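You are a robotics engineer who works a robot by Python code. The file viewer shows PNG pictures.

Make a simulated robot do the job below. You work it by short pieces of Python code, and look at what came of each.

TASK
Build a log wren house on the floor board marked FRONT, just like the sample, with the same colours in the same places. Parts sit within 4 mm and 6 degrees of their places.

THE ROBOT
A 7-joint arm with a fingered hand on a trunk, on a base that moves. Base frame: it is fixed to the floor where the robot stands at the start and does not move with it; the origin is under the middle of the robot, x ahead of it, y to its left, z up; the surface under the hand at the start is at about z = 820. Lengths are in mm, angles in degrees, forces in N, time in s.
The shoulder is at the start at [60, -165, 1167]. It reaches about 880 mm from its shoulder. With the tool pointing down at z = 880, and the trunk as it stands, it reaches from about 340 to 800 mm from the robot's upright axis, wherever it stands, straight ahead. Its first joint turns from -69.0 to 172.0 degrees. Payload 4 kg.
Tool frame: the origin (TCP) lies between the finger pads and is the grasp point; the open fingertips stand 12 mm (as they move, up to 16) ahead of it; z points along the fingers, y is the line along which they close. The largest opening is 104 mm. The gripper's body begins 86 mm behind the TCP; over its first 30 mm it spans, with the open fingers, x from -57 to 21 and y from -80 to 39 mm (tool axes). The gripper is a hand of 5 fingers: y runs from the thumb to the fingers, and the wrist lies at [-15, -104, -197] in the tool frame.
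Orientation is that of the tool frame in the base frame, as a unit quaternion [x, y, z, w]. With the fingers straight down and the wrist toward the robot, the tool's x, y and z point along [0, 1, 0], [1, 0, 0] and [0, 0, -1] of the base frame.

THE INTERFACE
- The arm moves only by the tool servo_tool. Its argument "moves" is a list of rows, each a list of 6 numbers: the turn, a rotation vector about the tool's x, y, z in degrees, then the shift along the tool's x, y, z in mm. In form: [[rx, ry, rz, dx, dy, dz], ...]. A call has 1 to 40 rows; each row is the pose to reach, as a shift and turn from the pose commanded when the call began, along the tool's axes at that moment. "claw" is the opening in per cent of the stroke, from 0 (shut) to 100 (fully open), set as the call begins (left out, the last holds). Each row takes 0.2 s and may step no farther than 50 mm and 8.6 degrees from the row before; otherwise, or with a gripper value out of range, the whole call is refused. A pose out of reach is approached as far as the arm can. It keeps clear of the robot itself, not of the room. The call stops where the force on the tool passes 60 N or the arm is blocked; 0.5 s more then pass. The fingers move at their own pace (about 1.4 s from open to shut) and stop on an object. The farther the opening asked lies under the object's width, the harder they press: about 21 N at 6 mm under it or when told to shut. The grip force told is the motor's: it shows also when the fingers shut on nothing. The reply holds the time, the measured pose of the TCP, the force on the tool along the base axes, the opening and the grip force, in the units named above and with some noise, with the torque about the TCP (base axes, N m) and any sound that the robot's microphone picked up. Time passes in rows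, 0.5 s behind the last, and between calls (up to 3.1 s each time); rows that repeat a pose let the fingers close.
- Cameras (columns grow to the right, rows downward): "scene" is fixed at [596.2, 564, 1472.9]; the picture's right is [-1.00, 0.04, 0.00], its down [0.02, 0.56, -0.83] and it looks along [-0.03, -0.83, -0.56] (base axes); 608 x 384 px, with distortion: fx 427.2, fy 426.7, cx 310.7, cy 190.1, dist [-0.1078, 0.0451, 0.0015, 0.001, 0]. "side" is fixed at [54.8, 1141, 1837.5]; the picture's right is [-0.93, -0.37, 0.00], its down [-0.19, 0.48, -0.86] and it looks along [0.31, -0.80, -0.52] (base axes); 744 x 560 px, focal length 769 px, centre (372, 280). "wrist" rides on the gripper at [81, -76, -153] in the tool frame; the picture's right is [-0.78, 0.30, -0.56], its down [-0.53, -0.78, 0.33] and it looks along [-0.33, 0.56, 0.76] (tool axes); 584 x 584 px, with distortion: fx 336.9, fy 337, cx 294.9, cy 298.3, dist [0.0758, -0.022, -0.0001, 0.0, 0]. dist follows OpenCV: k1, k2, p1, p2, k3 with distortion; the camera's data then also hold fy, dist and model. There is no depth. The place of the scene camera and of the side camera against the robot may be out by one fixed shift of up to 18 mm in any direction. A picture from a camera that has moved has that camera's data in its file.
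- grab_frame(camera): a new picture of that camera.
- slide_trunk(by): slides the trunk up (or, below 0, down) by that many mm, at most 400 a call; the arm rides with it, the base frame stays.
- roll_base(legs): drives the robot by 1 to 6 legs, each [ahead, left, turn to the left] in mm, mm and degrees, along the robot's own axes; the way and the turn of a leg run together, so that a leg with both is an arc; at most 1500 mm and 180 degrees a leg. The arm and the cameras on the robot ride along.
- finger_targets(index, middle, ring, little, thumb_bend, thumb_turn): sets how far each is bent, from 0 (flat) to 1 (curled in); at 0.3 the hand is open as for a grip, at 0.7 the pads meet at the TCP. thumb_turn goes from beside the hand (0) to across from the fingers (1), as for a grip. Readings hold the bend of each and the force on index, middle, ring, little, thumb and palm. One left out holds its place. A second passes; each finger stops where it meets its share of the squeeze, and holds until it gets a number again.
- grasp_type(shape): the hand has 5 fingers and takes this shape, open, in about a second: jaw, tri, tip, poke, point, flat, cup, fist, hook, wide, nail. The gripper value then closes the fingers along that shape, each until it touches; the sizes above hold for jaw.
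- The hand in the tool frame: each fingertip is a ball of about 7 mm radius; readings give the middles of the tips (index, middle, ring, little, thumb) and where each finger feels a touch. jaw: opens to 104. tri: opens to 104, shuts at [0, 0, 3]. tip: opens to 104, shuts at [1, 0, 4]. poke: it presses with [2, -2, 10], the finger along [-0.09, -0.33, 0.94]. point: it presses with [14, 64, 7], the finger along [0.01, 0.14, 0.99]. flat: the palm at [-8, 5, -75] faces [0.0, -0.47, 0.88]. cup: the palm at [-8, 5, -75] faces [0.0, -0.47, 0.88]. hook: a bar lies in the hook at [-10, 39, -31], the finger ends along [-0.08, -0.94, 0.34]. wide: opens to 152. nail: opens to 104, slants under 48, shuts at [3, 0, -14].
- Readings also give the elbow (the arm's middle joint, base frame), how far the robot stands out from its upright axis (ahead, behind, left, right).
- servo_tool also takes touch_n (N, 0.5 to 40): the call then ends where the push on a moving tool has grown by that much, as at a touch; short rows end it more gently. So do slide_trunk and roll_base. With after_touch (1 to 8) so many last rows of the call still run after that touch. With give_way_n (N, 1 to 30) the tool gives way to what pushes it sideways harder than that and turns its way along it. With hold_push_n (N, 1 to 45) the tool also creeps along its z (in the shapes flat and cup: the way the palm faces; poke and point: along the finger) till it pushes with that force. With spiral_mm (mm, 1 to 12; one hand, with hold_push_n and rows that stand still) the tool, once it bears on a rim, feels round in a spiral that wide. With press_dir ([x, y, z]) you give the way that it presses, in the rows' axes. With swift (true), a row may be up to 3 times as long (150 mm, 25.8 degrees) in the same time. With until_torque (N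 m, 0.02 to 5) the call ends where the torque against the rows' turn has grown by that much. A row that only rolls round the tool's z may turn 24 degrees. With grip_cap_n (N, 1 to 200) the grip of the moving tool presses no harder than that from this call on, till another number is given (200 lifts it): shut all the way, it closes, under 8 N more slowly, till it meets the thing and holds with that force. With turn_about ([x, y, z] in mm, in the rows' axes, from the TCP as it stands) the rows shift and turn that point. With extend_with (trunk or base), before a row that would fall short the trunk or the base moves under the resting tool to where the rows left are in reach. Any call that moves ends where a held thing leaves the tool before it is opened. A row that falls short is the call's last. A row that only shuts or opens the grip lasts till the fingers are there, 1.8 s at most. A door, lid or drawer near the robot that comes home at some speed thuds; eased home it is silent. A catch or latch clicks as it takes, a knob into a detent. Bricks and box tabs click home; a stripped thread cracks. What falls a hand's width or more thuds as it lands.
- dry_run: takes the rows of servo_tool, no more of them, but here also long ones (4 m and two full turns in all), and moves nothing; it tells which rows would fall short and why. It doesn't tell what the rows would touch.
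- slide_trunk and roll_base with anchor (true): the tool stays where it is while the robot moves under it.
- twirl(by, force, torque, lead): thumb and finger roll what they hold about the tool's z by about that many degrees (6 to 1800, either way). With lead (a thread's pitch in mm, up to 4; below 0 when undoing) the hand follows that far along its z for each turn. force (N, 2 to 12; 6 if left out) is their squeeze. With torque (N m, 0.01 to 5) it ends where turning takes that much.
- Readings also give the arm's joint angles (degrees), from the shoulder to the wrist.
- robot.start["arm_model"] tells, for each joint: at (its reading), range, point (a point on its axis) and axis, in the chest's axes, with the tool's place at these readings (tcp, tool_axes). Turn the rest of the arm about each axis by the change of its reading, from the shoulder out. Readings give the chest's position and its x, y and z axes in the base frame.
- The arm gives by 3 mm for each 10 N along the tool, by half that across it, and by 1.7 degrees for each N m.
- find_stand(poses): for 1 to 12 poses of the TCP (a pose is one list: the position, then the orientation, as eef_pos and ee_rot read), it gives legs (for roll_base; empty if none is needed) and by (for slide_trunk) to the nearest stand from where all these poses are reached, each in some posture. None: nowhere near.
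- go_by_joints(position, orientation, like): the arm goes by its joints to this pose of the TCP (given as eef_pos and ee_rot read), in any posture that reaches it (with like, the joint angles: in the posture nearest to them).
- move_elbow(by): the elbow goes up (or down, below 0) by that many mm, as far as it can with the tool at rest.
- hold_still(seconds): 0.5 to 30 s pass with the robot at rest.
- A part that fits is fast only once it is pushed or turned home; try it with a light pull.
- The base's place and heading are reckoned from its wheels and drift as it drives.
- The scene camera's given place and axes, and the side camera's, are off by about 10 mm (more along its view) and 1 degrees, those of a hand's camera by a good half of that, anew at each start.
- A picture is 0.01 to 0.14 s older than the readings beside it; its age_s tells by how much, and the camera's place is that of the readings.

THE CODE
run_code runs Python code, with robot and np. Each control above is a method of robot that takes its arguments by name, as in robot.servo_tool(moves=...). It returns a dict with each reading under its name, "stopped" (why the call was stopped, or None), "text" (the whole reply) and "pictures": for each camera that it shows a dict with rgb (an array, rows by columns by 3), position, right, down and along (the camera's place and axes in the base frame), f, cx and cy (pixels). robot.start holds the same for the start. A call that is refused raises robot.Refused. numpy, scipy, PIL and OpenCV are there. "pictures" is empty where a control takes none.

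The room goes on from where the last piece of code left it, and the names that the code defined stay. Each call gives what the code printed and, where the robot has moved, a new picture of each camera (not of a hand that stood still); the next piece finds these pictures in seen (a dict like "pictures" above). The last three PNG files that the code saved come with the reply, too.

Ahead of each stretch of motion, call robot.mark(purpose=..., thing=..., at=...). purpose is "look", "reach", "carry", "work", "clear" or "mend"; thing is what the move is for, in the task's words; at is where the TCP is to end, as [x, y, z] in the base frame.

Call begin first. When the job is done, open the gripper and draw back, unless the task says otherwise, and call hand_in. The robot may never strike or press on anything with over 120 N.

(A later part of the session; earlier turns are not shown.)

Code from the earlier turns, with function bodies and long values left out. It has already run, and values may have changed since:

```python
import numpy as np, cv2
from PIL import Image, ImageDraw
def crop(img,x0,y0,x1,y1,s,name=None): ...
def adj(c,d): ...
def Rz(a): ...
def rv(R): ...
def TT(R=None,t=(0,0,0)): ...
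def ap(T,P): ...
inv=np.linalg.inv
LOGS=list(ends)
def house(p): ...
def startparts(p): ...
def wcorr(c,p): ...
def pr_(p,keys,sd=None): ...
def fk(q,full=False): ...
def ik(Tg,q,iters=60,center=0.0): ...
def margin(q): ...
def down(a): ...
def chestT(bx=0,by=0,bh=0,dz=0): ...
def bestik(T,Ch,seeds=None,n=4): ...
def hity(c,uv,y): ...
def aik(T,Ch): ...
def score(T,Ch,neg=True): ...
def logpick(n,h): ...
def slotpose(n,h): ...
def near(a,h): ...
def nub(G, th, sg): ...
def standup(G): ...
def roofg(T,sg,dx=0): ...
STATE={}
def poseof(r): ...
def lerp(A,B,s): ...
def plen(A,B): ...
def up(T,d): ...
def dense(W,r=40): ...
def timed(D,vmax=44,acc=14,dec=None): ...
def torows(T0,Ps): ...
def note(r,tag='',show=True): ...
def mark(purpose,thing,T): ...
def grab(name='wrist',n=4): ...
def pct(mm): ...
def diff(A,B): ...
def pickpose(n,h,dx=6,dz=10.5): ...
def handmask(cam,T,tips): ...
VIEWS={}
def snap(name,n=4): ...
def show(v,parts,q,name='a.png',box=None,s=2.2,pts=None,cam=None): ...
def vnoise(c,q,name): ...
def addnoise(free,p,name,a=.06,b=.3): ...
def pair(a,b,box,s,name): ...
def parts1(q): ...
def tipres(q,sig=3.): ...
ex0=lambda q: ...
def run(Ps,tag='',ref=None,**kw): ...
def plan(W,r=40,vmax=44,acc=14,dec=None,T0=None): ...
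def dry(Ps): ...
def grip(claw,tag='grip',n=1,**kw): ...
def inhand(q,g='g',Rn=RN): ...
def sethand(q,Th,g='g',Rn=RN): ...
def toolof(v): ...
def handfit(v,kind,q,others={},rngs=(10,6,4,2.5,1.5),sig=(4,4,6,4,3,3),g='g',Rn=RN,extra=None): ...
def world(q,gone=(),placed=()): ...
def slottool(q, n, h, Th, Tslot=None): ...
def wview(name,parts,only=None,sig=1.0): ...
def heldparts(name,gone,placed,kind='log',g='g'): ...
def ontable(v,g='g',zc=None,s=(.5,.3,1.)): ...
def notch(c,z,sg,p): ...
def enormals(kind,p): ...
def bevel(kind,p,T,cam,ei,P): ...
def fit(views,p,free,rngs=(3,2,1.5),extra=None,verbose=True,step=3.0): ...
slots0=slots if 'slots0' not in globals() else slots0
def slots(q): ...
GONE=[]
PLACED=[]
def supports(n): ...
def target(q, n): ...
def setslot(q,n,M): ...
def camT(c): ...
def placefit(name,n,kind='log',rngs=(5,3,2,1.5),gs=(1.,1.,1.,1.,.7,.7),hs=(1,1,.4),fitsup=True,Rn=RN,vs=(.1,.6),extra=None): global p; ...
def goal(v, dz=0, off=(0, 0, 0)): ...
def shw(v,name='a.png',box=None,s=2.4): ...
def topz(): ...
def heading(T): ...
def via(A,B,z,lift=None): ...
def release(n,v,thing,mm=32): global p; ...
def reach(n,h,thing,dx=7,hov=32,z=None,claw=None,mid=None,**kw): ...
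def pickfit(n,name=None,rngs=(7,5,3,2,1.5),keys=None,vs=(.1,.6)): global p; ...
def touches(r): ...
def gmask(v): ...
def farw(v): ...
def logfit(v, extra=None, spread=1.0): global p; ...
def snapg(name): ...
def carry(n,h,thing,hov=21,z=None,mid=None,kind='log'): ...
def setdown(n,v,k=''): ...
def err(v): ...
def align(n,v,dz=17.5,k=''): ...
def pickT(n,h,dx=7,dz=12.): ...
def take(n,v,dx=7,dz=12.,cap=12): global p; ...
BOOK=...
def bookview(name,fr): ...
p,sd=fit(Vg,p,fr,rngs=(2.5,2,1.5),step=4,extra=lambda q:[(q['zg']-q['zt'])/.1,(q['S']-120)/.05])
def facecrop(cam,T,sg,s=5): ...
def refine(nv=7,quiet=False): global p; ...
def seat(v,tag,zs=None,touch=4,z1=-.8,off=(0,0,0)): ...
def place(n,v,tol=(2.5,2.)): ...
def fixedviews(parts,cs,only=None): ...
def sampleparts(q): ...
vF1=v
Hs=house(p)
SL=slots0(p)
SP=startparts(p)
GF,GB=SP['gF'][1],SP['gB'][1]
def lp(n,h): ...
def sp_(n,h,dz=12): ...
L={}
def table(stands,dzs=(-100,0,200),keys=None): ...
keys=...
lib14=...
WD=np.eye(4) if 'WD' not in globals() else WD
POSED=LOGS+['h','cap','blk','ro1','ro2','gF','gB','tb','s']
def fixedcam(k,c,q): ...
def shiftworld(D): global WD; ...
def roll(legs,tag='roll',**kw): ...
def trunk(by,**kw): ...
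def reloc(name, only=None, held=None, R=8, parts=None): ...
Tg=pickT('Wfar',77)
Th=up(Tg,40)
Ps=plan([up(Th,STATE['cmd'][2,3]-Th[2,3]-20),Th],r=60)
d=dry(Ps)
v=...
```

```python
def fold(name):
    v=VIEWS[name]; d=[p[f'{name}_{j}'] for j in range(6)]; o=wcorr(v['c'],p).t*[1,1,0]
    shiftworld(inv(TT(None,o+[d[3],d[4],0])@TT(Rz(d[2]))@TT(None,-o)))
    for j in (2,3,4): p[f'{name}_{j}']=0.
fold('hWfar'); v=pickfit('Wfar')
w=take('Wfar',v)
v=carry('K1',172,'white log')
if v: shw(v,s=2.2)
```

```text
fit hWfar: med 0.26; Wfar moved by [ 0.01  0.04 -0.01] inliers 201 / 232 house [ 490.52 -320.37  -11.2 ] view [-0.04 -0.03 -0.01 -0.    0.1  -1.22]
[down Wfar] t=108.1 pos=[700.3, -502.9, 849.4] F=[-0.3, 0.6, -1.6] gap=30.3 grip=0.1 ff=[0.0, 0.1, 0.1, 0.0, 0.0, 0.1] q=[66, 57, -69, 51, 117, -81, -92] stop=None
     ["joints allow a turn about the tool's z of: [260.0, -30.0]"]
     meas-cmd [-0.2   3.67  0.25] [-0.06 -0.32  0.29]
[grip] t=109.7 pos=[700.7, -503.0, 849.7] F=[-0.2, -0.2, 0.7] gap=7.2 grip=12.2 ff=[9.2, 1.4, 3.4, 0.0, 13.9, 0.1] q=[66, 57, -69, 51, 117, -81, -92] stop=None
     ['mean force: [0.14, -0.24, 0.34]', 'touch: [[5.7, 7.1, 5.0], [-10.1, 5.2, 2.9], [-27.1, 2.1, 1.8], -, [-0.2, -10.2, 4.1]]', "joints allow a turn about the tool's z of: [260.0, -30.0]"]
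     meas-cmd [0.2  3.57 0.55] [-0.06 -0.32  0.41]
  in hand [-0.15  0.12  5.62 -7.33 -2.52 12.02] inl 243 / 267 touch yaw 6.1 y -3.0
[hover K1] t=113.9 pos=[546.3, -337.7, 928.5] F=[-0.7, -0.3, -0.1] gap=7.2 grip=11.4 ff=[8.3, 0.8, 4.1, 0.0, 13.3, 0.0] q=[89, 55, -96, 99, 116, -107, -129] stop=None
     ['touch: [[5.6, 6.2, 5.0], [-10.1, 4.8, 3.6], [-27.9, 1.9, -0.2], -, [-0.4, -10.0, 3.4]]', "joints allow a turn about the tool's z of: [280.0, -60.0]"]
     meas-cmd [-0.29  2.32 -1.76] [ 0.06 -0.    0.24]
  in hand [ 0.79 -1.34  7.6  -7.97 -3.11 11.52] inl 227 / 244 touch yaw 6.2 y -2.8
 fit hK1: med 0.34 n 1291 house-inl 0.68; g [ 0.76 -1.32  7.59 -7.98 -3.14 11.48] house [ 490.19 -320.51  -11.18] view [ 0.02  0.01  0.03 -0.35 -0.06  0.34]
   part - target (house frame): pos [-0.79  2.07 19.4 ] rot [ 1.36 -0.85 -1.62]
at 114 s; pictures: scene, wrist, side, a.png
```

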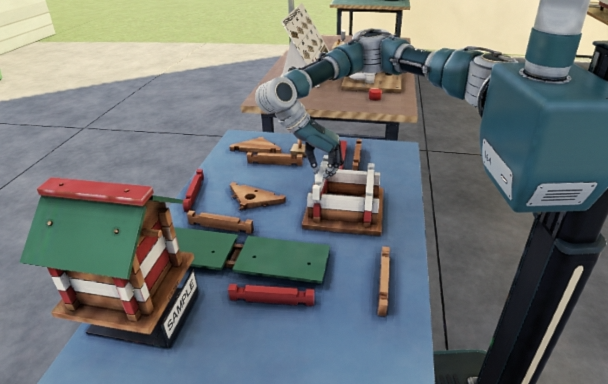

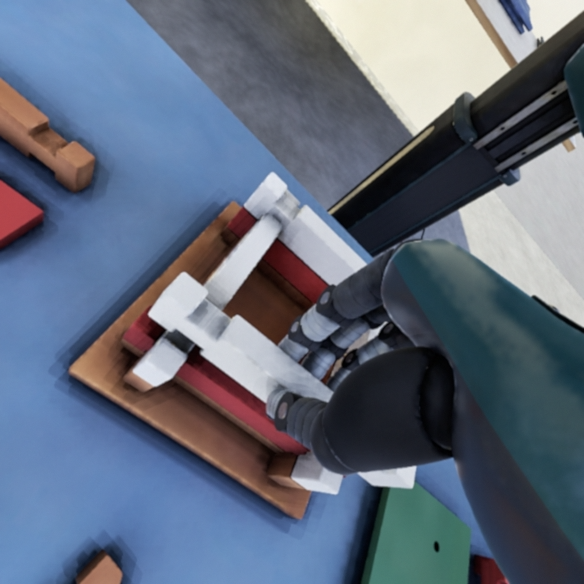

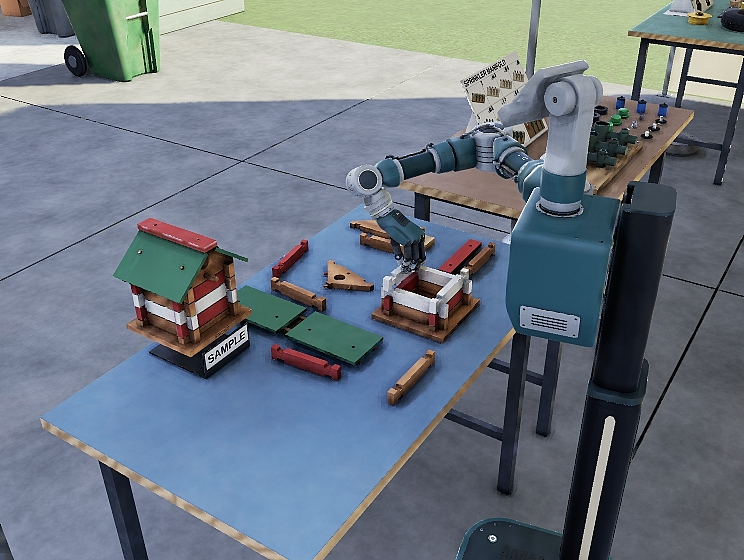

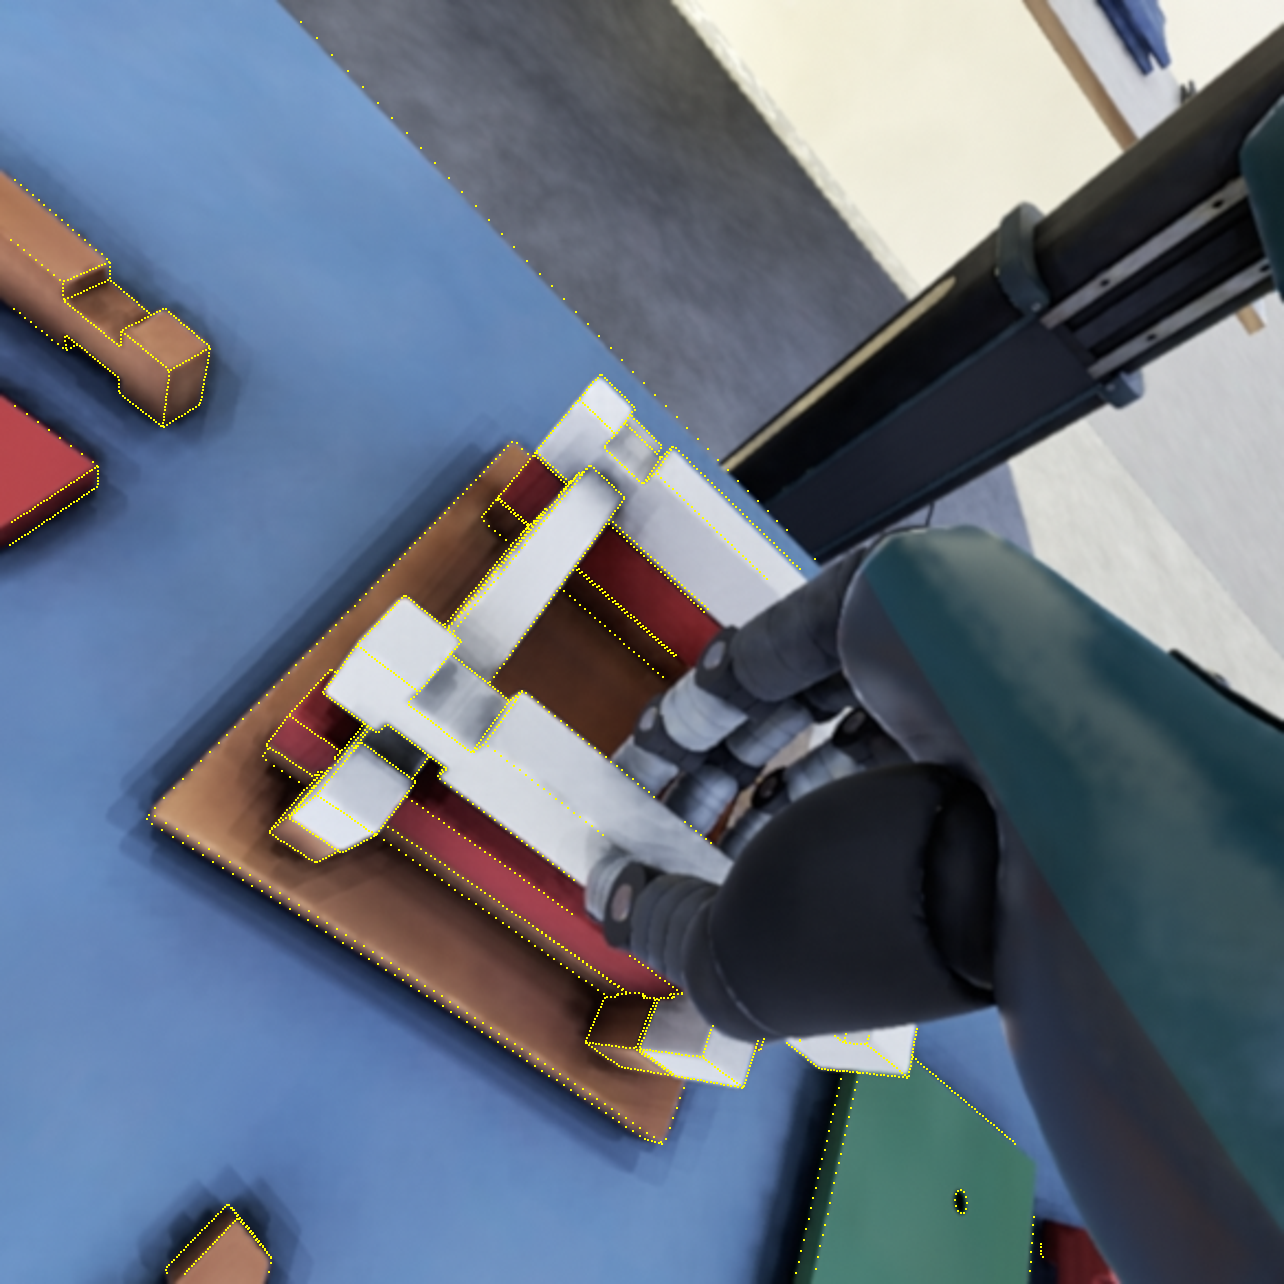

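```python
def target(q,n,_t=target if not hasattr(target,'w') else target.w):
    T=_t(q,n); zs=[q.get(s+'_z',0.) for s in supports(n)]; T[2,3]+=np.clip(np.mean(zs),0,1.5); return T
target.w=target.__defaults__[0]
v=place('K1',v,tol=(2.5,2.)); shw(v,'b.png',s=1.8)
if v['seated']:
    release('K1',v,'white log',32)
    v=reach('B1',168,'brown log'); refine()
    if v: shw(v,s=1.8)
```

```text
[seat K1] t=116.2 pos=[546.4, -339.8, 912.1] F=[0.0, -0.4, 0.3] gap=6.8 grip=11.4 ff=[8.5, 0.4, 4.2, 0.1, 13.4, 0.0] q=[87, 54, -97, 98, 114, -108, -130] stop=stopped in row 7: the force on the tool changed by as much as was asked; the commanded pose now lies on the row's line, as far along as the tool got
     ['touch: [[5.5, 7.0, 5.3], [-9.1, 4.8, 4.2], [-28.4, 2.8, -0.5], -, [0.1, -9.7, 3.5]]', "joints allow a turn about the tool's z of: [280.0, -50.0]", "stopped in row 7: the force on the tool changed by as much as was asked; the commanded pose now lies on the row's line, as far along as the tool got"]
 fit sK1: med 0.35 n 1226 house-inl 0.61; g [ 0.13 -1.02  7.21 -8.17 -3.05 11.7 ] house [ 489.89 -320.4   -11.15] view [ 0.01  0.13  0.02 -0.96 -0.66  0.44]
   part - target (house frame): pos [ 0.16 -0.12 -0.05] rot [-0.33  0.75  0.51]
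SEATED
[open] t=118.4 pos=[547.0, -339.4, 909.9] F=[0.8, -0.6, 0.4] gap=33.7 grip=0.0 ff=[0.0, 0.1, 0.1, 0.0, 0.0, 0.0] q=[87, 54, -97, 98, 114, -108, -130] stop=None
     ['mean force: [-0.13, 0.06, 0.35]', "joints allow a turn about the tool's z of: [280.0, -50.0]"]
     meas-cmd [ 0.6  0.4 -2.2] [-0. -0. -0.]
[hover B1] t=121.1 pos=[434.5, -61.7, 878.4] F=[0.8, 0.0, -0.3] gap=33.7 grip=0.0 ff=[0.0, 0.0, 0.1, 0.0, 0.0, 0.0] q=[84, 23, -100, 111, 118, -76, -88] stop=None
     ["joints allow a turn about the tool's z of: [110.0, -130.0]"]
     meas-cmd [-0.    0.5  -2.01] [ 0.07 -0.09 -0.  ]
 fit hB1: med 0.16; B1 moved by [ 1.26  0.12 -0.18] inliers 184 / 231 house [ 489.89 -320.4   -11.15] view [ 0.01 -0.02  0.   -0.03 -0.    0.28]
 house [ 489.79 -320.35  -11.2 ] {'F0': [0.32, 0.15, 0.64, 0.08], 'L1': [0.62, -0.37, 1.16, -0.2], 'Rt1': [1.87, 0.04, 0.76, -0.06], 'F1': [1.02, -0.04, 0.81, 0.81], 'K1': [1.26, -0.38, 1.33, 1.2]}
at 121 s; pictures: scene, wrist, side, b.png, a.png
```

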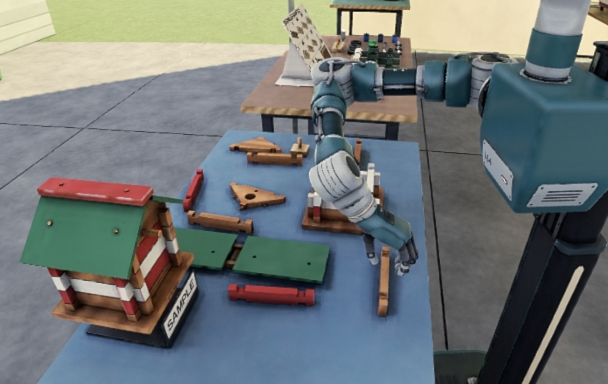

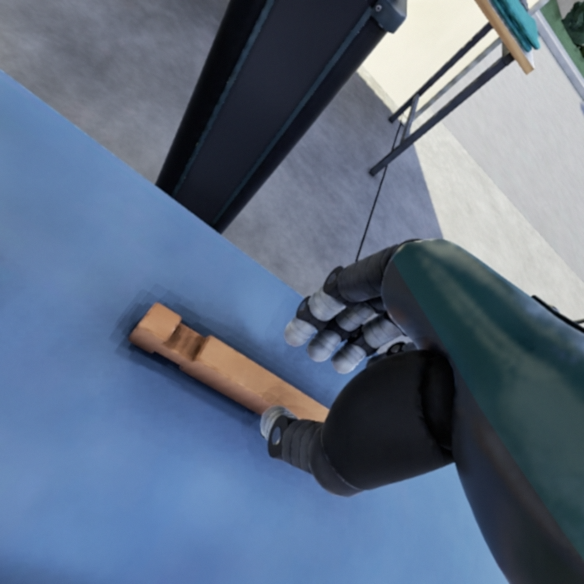

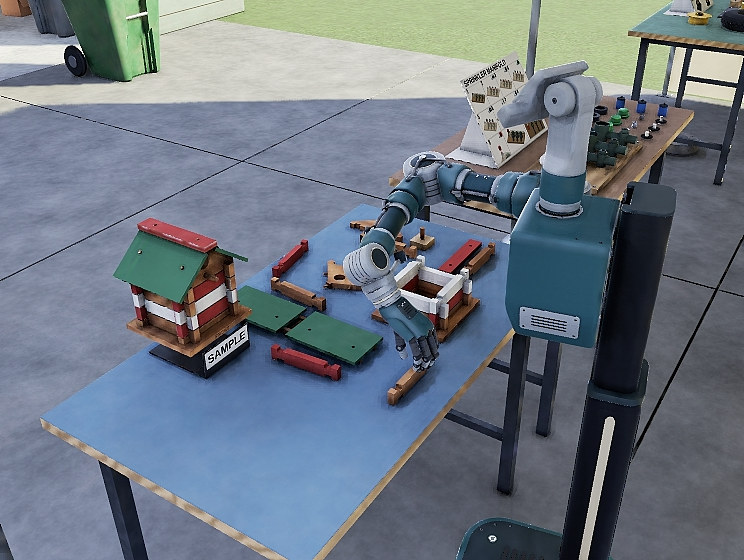

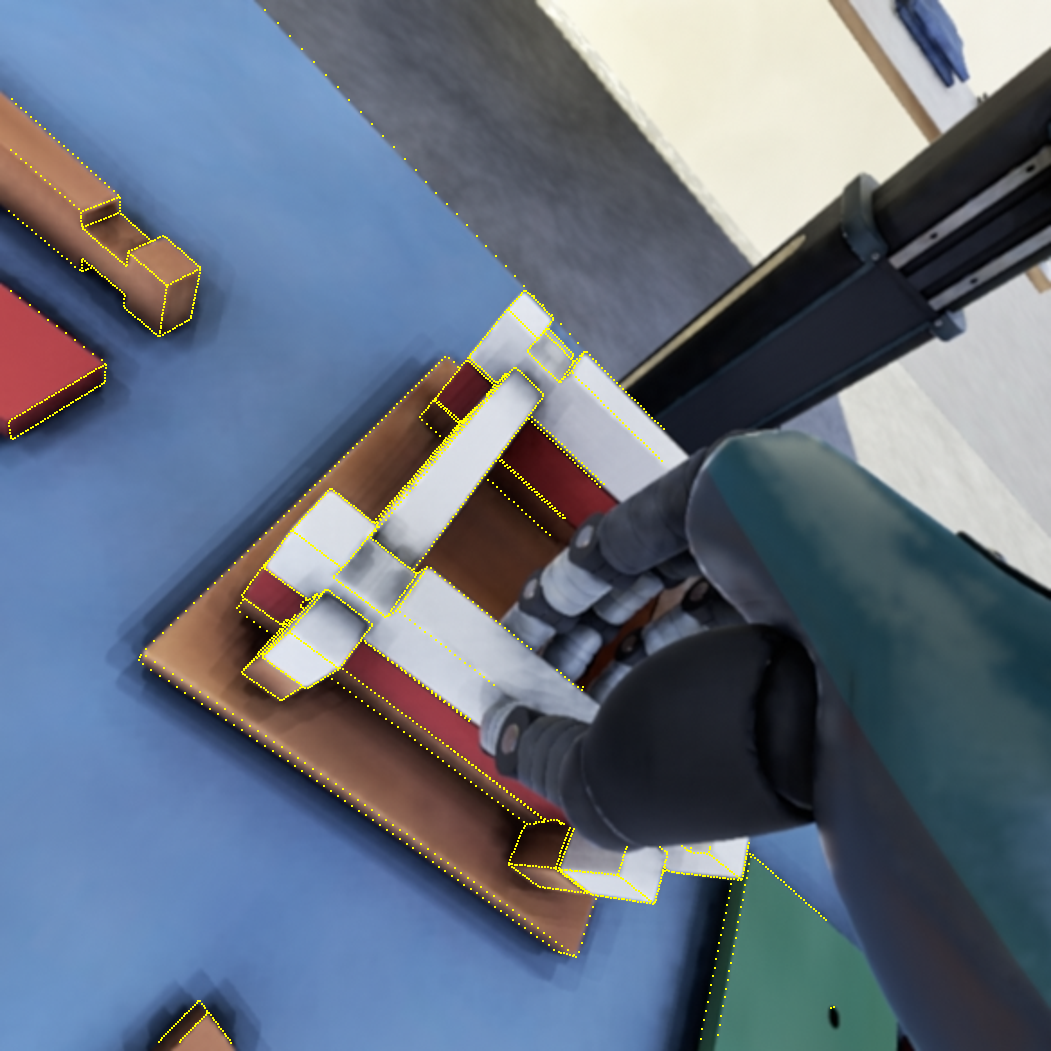

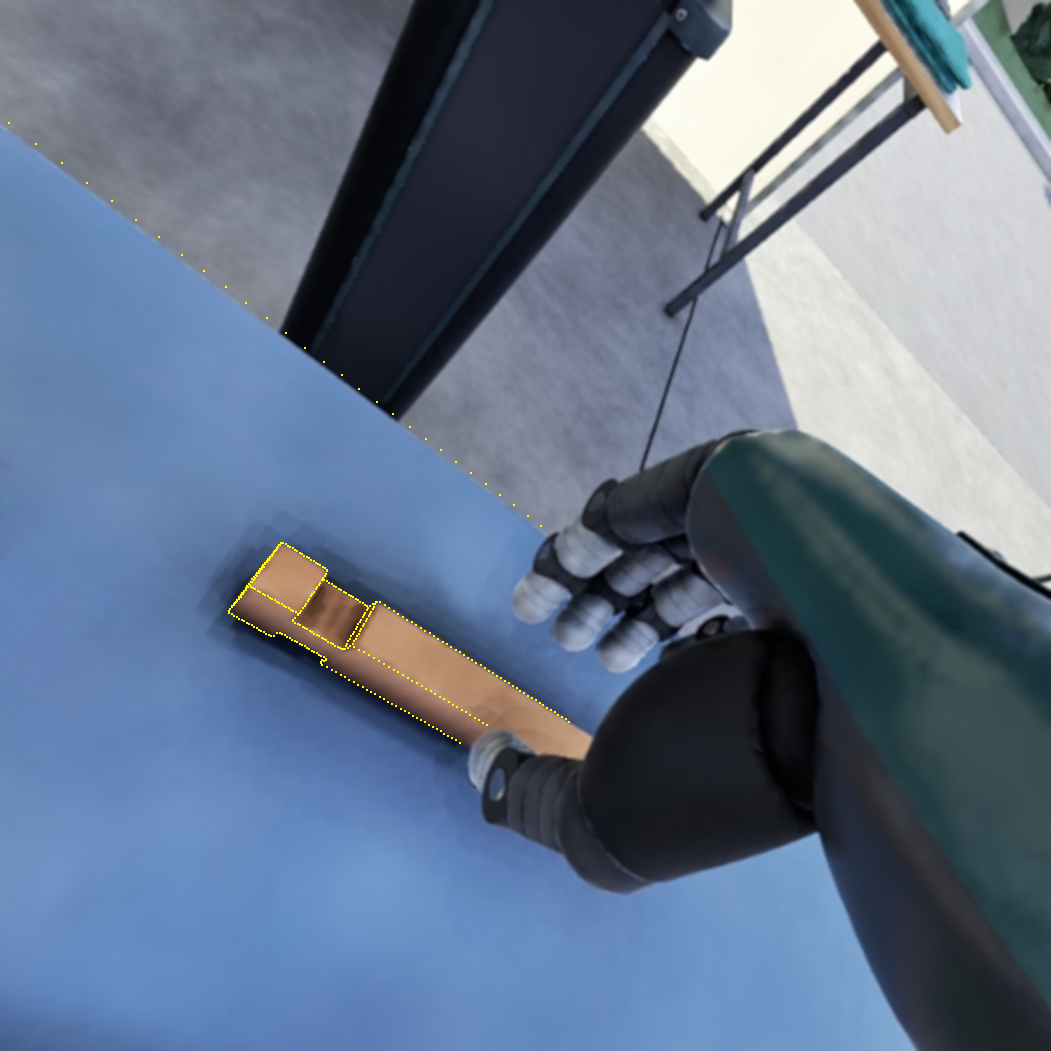

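```python
_t0=target.w
def target(q,n):
    T=_t0(q,n); zs=[q.get(s+'_z',0.) for s in supports(n)]; T[2,3]+=np.clip(np.mean(zs),0,1.2)
    N=slots0(q)[n][1]; T[:2,3]+=np.clip(.6*(N[:2,3]-T[:2,3]),-.45,.45); a=rv(N[:3,:3]@T[:3,:3].T)[2]; T[:3,:3]=Rz(np.clip(.6*a,-.3,.3))@T[:3,:3]; return T
w=take('B1',v)
v=carry('L2',82,'brown log')
if v:
    shw(v,'b.png',s=1.8)
    if v['hin']>.58:
        v=place('L2',v); shw(v,s=1.8)
```

```text
[down B1] t=122.3 pos=[433.4, -60.3, 845.6] F=[-0.2, 0.2, -0.4] gap=33.7 grip=0.1 ff=[0.0, 0.0, 0.0, 0.0, 0.0, 0.0] q=[80, 22, -102, 109, 114, -75, -89] stop=None
     ["joints allow a turn about the tool's z of: [160.0, -130.0]"]
     meas-cmd [-1.63  1.04 -3.42] [ 0.04 -0.08  0.05]
[grip] t=124.1 pos=[434.6, -62.0, 848.0] F=[1.0, 0.9, 1.2] gap=9.0 grip=12.0 ff=[7.7, 2.3, 1.1, 0.1, 11.5, 0.1] q=[80, 22, -102, 109, 114, -75, -89] stop=None
     ['mean force: [0.1, 0.15, 0.37]', 'touch: [[6.6, 5.2, 4.0], [-9.9, 3.7, 4.8], [-27.2, 3.9, -0.1], -, [-0.5, -11.2, 2.7]]', "joints allow a turn about the tool's z of: [160.0, -130.0]"]
     meas-cmd [-0.43 -0.66 -1.02] [ 0.04 -0.08  0.05]
  in hand [ 1.13  0.26  2.69 -6.65 -3.41 10.86] inl 221 / 265 touch yaw 2.1 y -3.7
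[hover L2] t=128.1 pos=[493.9, -257.0, 944.9] F=[-0.1, 0.0, 0.0] gap=6.8 grip=12.0 ff=[9.1, 2.6, 0.9, 0.0, 12.7, 0.1] q=[91, 80, -97, 131, 109, -53, -39] stop=None
     ['touch: [[7.0, 3.7, 4.0], [-11.7, 3.7, 3.2], [-26.4, 4.2, -0.1], -, [-0.5, -12.2, 3.0]]', "joints allow a turn about the tool's z of: [40.0, -180.0]"]
     meas-cmd [-1.4   0.42 -1.32] [0.17 0.13 0.09]
  in hand [ 0.34 -0.08  1.6  -6.92 -3.7  11.42] inl 216 / 273 touch yaw 1.3 y -4.4
 fit hL2: med 0.24 n 867 house-inl 0.79; g [ 0.35 -0.08  1.59 -6.94 -3.68 11.44] house [ 490.05 -320.17  -11.23] view [ 0.02  0.05  0.09 -0.66  0.13  0.44]
   part - target (house frame): pos [-0.95 -0.92 18.37] rot [ 0.85 -0.02  1.21]
[seat L2] t=130.2 pos=[497.9, -256.6, 930.4] F=[0.5, 1.0, 0.5] gap=7.0 grip=12.5 ff=[9.1, 2.1, 1.3, 0.0, 12.7, 0.1] q=[89, 79, -98, 131, 105, -52, -37] stop=stopped in row 7: the force on the tool changed by as much as was asked; the commanded pose now lies on the row's line, as far along as the tool got
     ['touch: [[6.4, 4.5, 4.1], [-10.3, 3.8, 4.0], [-28.2, 3.7, 0.4], -, [-0.1, -12.0, 3.6]]', "joints allow a turn about the tool's z of: [40.0, -180.0]", "stopped in row 7: the force on the tool changed by as much as was asked; the commanded pose now lies on the row's line, as far along as the tool got"]
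 fit sL2: med 0.23 n 775 house-inl 0.86; g [ 0.43  1.99  0.92 -7.08 -4.08 11.27] house [ 490.27 -320.09  -11.22] view [ 0.01  0.11  0.01 -0.61  0.03 -0.56]
   part - target (house frame): pos [ 1.18 -0.91  4.3 ] rot [-0.4   1.96  0.64]
NOT SEATED
at 130 s; pictures: scene, wrist, side, b.png, a.png
```

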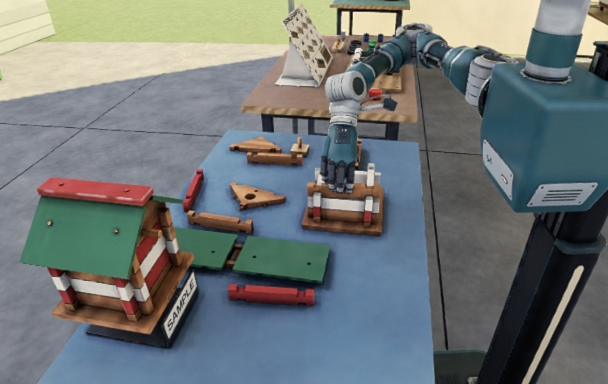

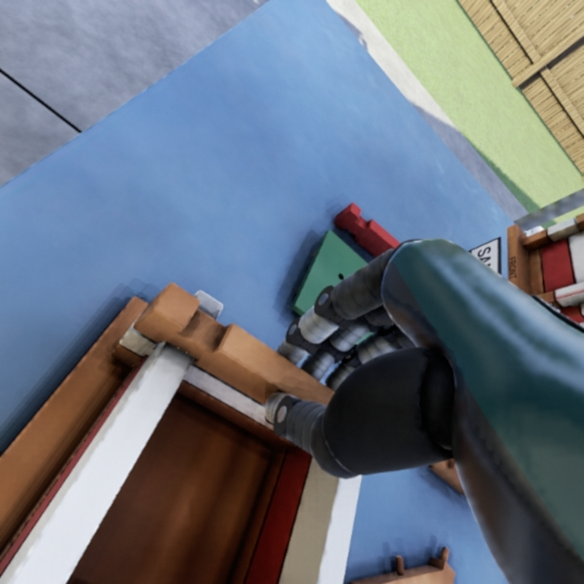

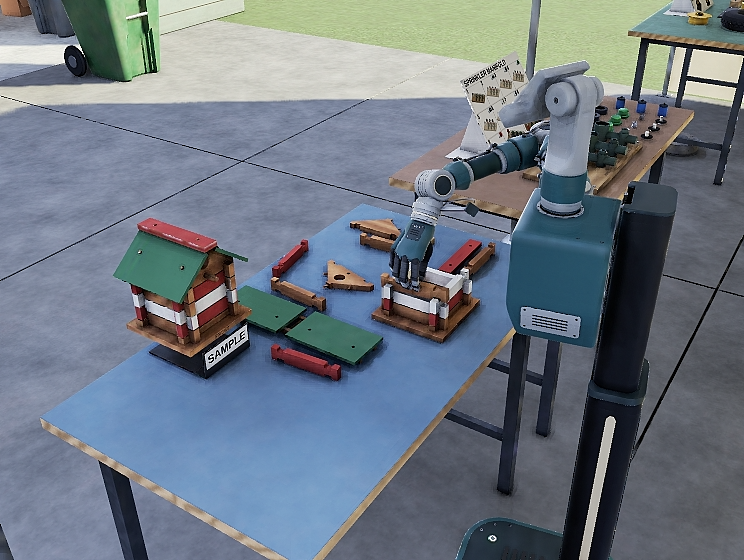

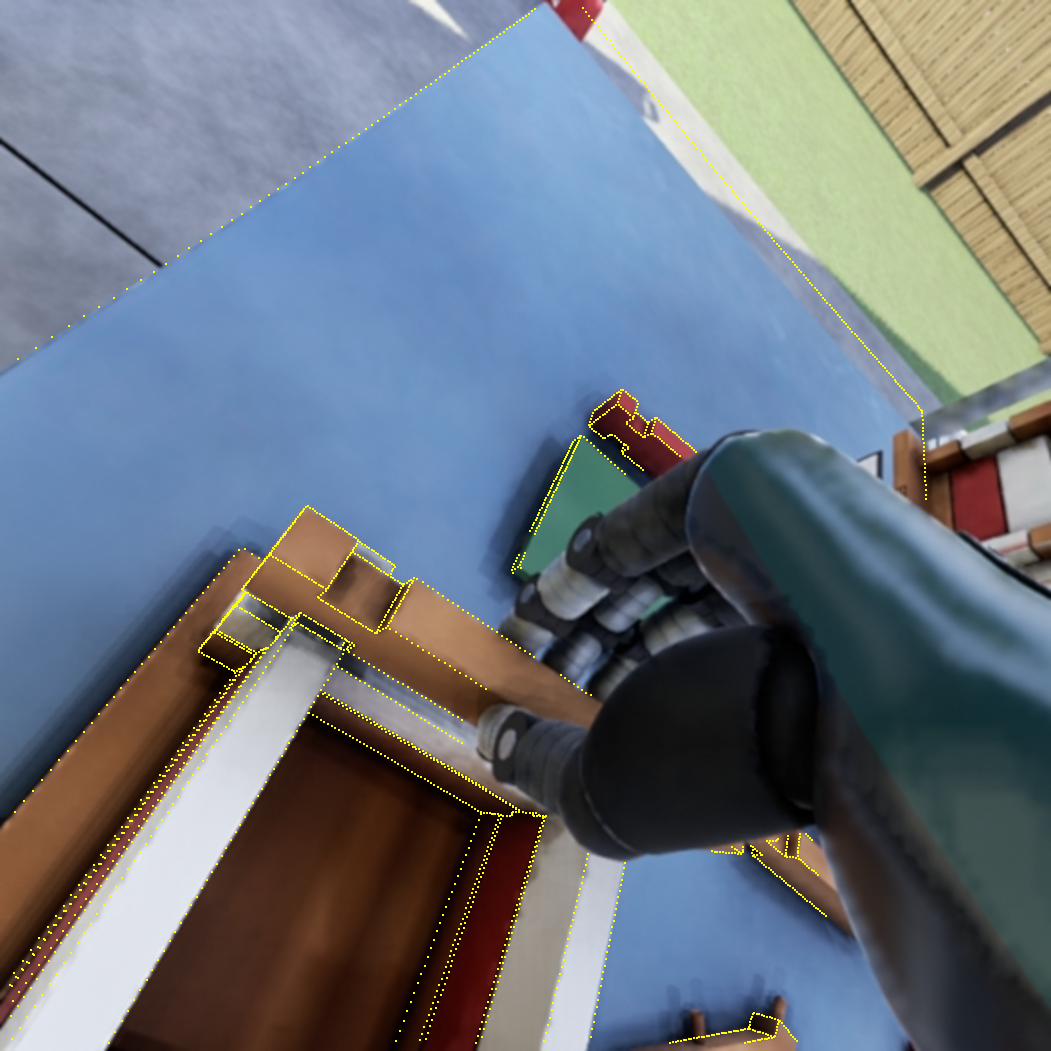

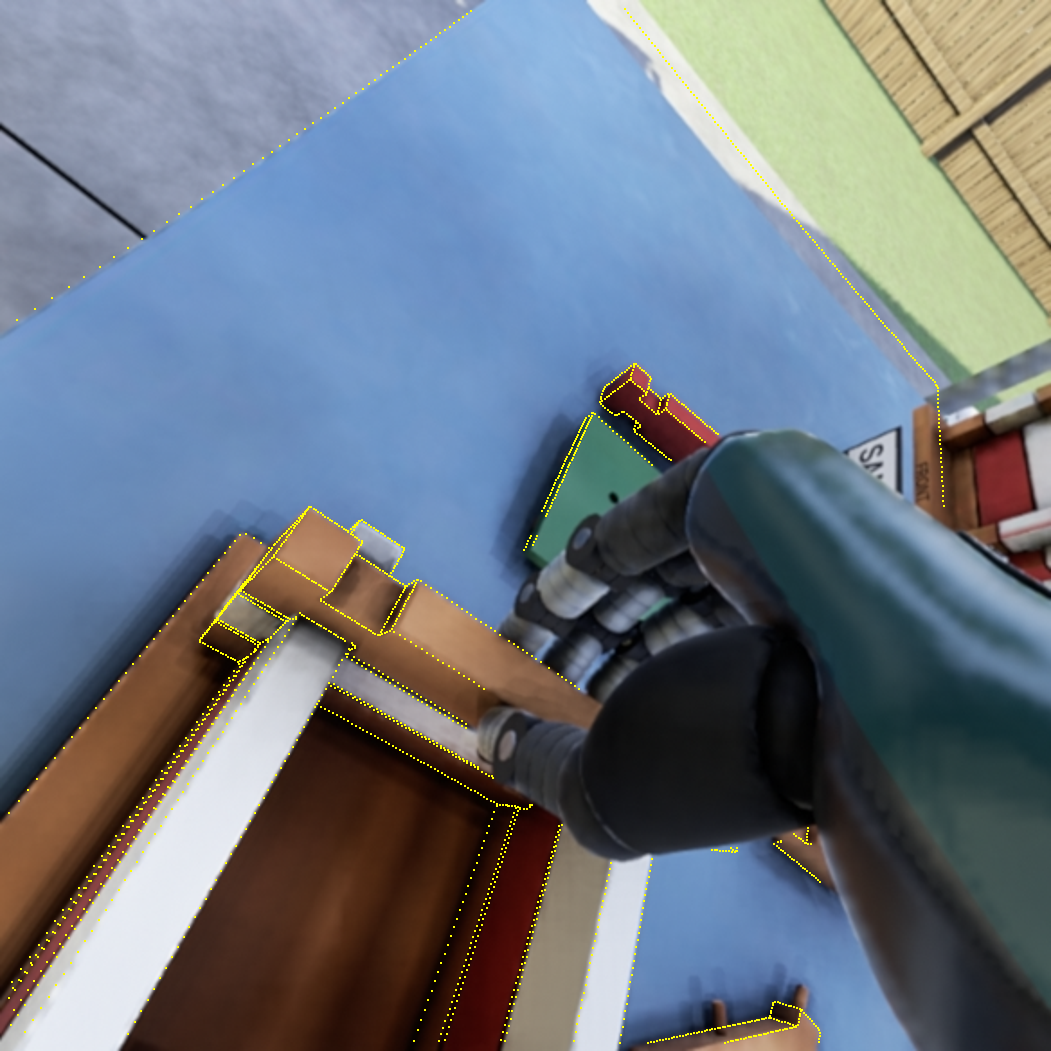

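```python
crop(v['c'].img,100,270,260,400,9,'a.png'); shw(v,'b.png',(100,270,260,400),9)
pr_(p,[f'{n}_{k}' for n in PLACED[-2:] for k in 'xyza']); print(v['M'],v['Tt'])
cs=[grab('scene',3),grab('side',3)]
A=crop(cs[0].img,295,160,395,240,8); B=crop(cs[1].img,365,255,490,345,7)
im=Image.new('RGB',(1700,640)); im.paste(A,(0,0)); im.paste(B,(810,0)); im.save('c.png')
```

```text
F1_x=0.75, F1_y=0.09, F1_z=1.06, F1_a=0.93, K1_x=0.54, K1_y=-0.40, K1_z=0.89, K1_a=1.18
[[-1.    0.01  0.03  1.  ]
 [-0.01 -1.    0.01 59.02]
 [ 0.03  0.01  1.   85.28]
 [ 0.    0.    0.    1.  ]] [[-1.   -0.    0.   -0.19]
 [ 0.   -1.    0.   59.93]
 [ 0.    0.    1.   80.98]
 [ 0.    0.    0.    1.  ]]
at 130 s; pictures: a.png, b.png, c.png
```

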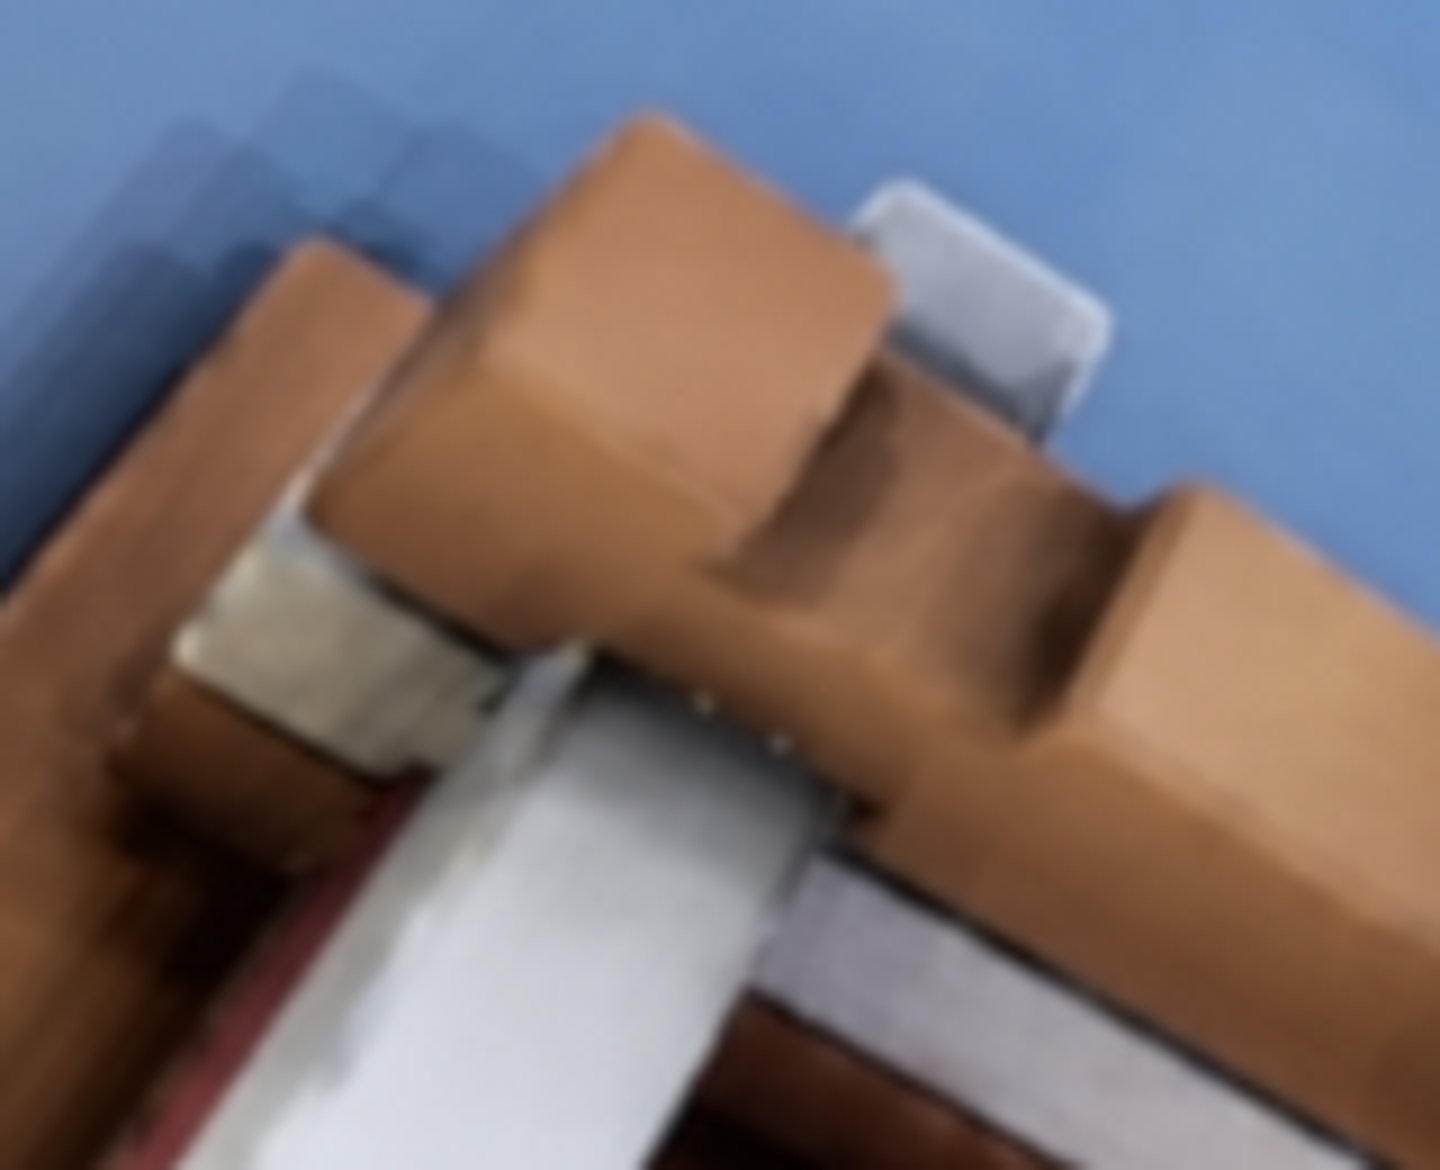

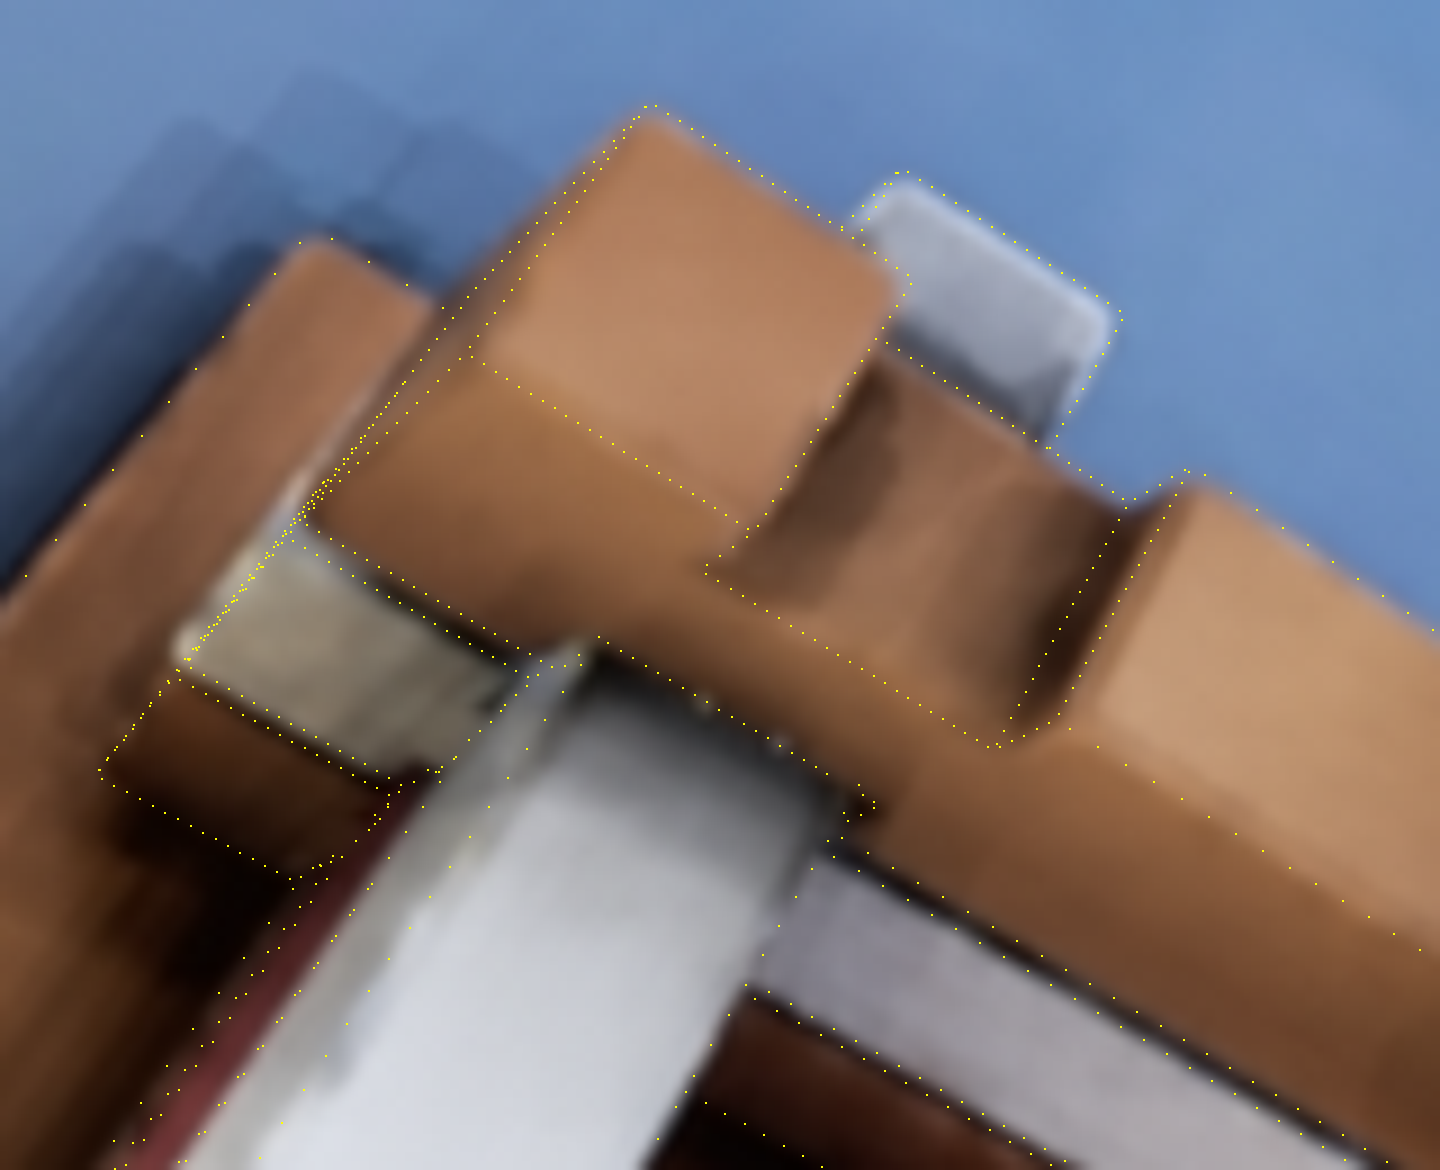

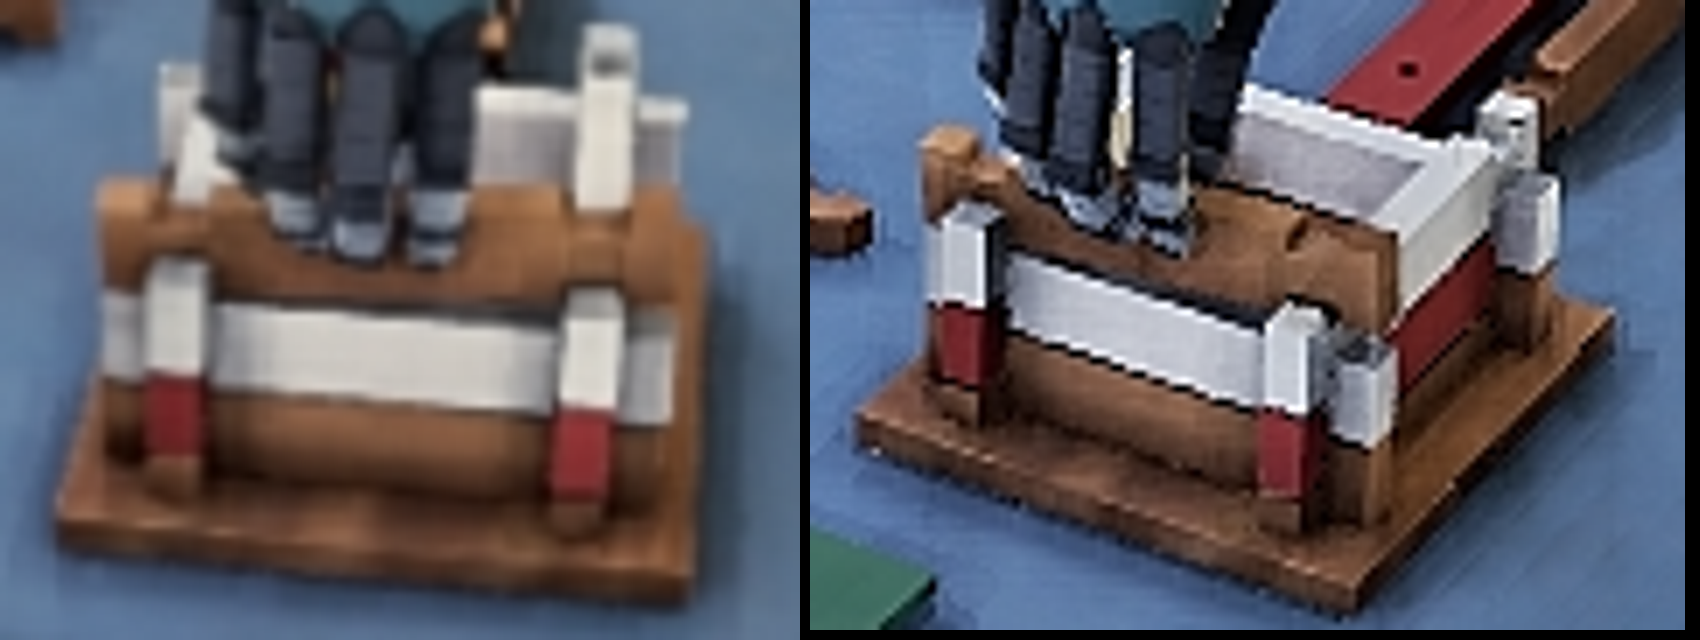

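```python
def nudge(v,tag,extra=(0,0),lift=.8,z1=-1.,touch=4):
    e,a=err(v); Tl=v['parts']['held'][1]; c=Tl[:3,3]; Rh=house(p)[:3,:3]
    def G(dz):
        d=Rh@np.array([-e[0]+extra[0],-e[1]+extra[1],dz]); D=TT(None,c+d)@TT(Rz(-a[2]))@TT(None,-c)
        return STATE['cmd']@inv(v['tool'])@D@v['tool']
    zs=[lift,lift*.5]+list(np.linspace(0,-e[2]+z1,int(np.ceil((e[2]-z1)/2.5))+1)[1:])
    return run([G(z) for z in zs],tag,touch_n=touch)
def check(n,k):
    snapg('s'+n+k); v=placefit('s'+n+k,n,gs=(1.5,2,1.2,1,.8,.8),rngs=(4,3,2,1.5)); e,a=err(v); v['seated']=abs(e[2])<2. and max(abs(a))<2.2; print('SEATED' if v['seated'] else 'NOT SEATED'); return v
mark('mend','brown log',goal(v,0))
nudge(v,'nudge L2',extra=(0,.2)); v=check('L2','b'); shw(v,'a.png',(60,230,450,520),3.5)
cs=[grab('scene',3),grab('side',3)]
def both(name='c.png'):
    cs=[grab('scene',3),grab('side',3)]
    A=crop(cs[0].img,285,120,405,240,6.6); B=crop(cs[1].img,360,215,495,345,6.1)
    im=Image.new('RGB',(1630,795)); im.paste(A,(0,0)); im.paste(B,(800,0)); im.save(name); return cs
both()
```

```text
[nudge L2] t=131.6 pos=[496.3, -254.9, 925.3] F=[-0.5, -0.5, 2.5] gap=7.0 grip=11.7 ff=[9.2, 2.3, 1.3, 0.0, 12.9, 0.0] q=[88, 79, -98, 131, 104, -51, -36] stop=None
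     ['touch: [[6.6, 3.8, 3.6], [-10.8, 4.2, 2.7], [-27.3, 3.6, -0.1], -, [0.5, -11.9, 2.7]]', "joints allow a turn about the tool's z of: [30.0, -180.0]"]
     meas-cmd [-0.74  0.3   0.2 ] [0.01 0.11 0.07]
 fit sL2b: med 0.19 n 789 house-inl 0.91; g [ 1.87  0.85  0.62 -6.86 -4.3  10.9 ] house [ 490.6  -320.16  -11.2 ] view [ 0.02  0.11  0.03 -1.8   0.21  0.32]
   part - target (house frame): pos [ 0.03 -0.69 -0.29] rot [-1.72  0.82  0.47]
SEATED
at 132 s; pictures: scene, wrist, side, a.png, c.png
```

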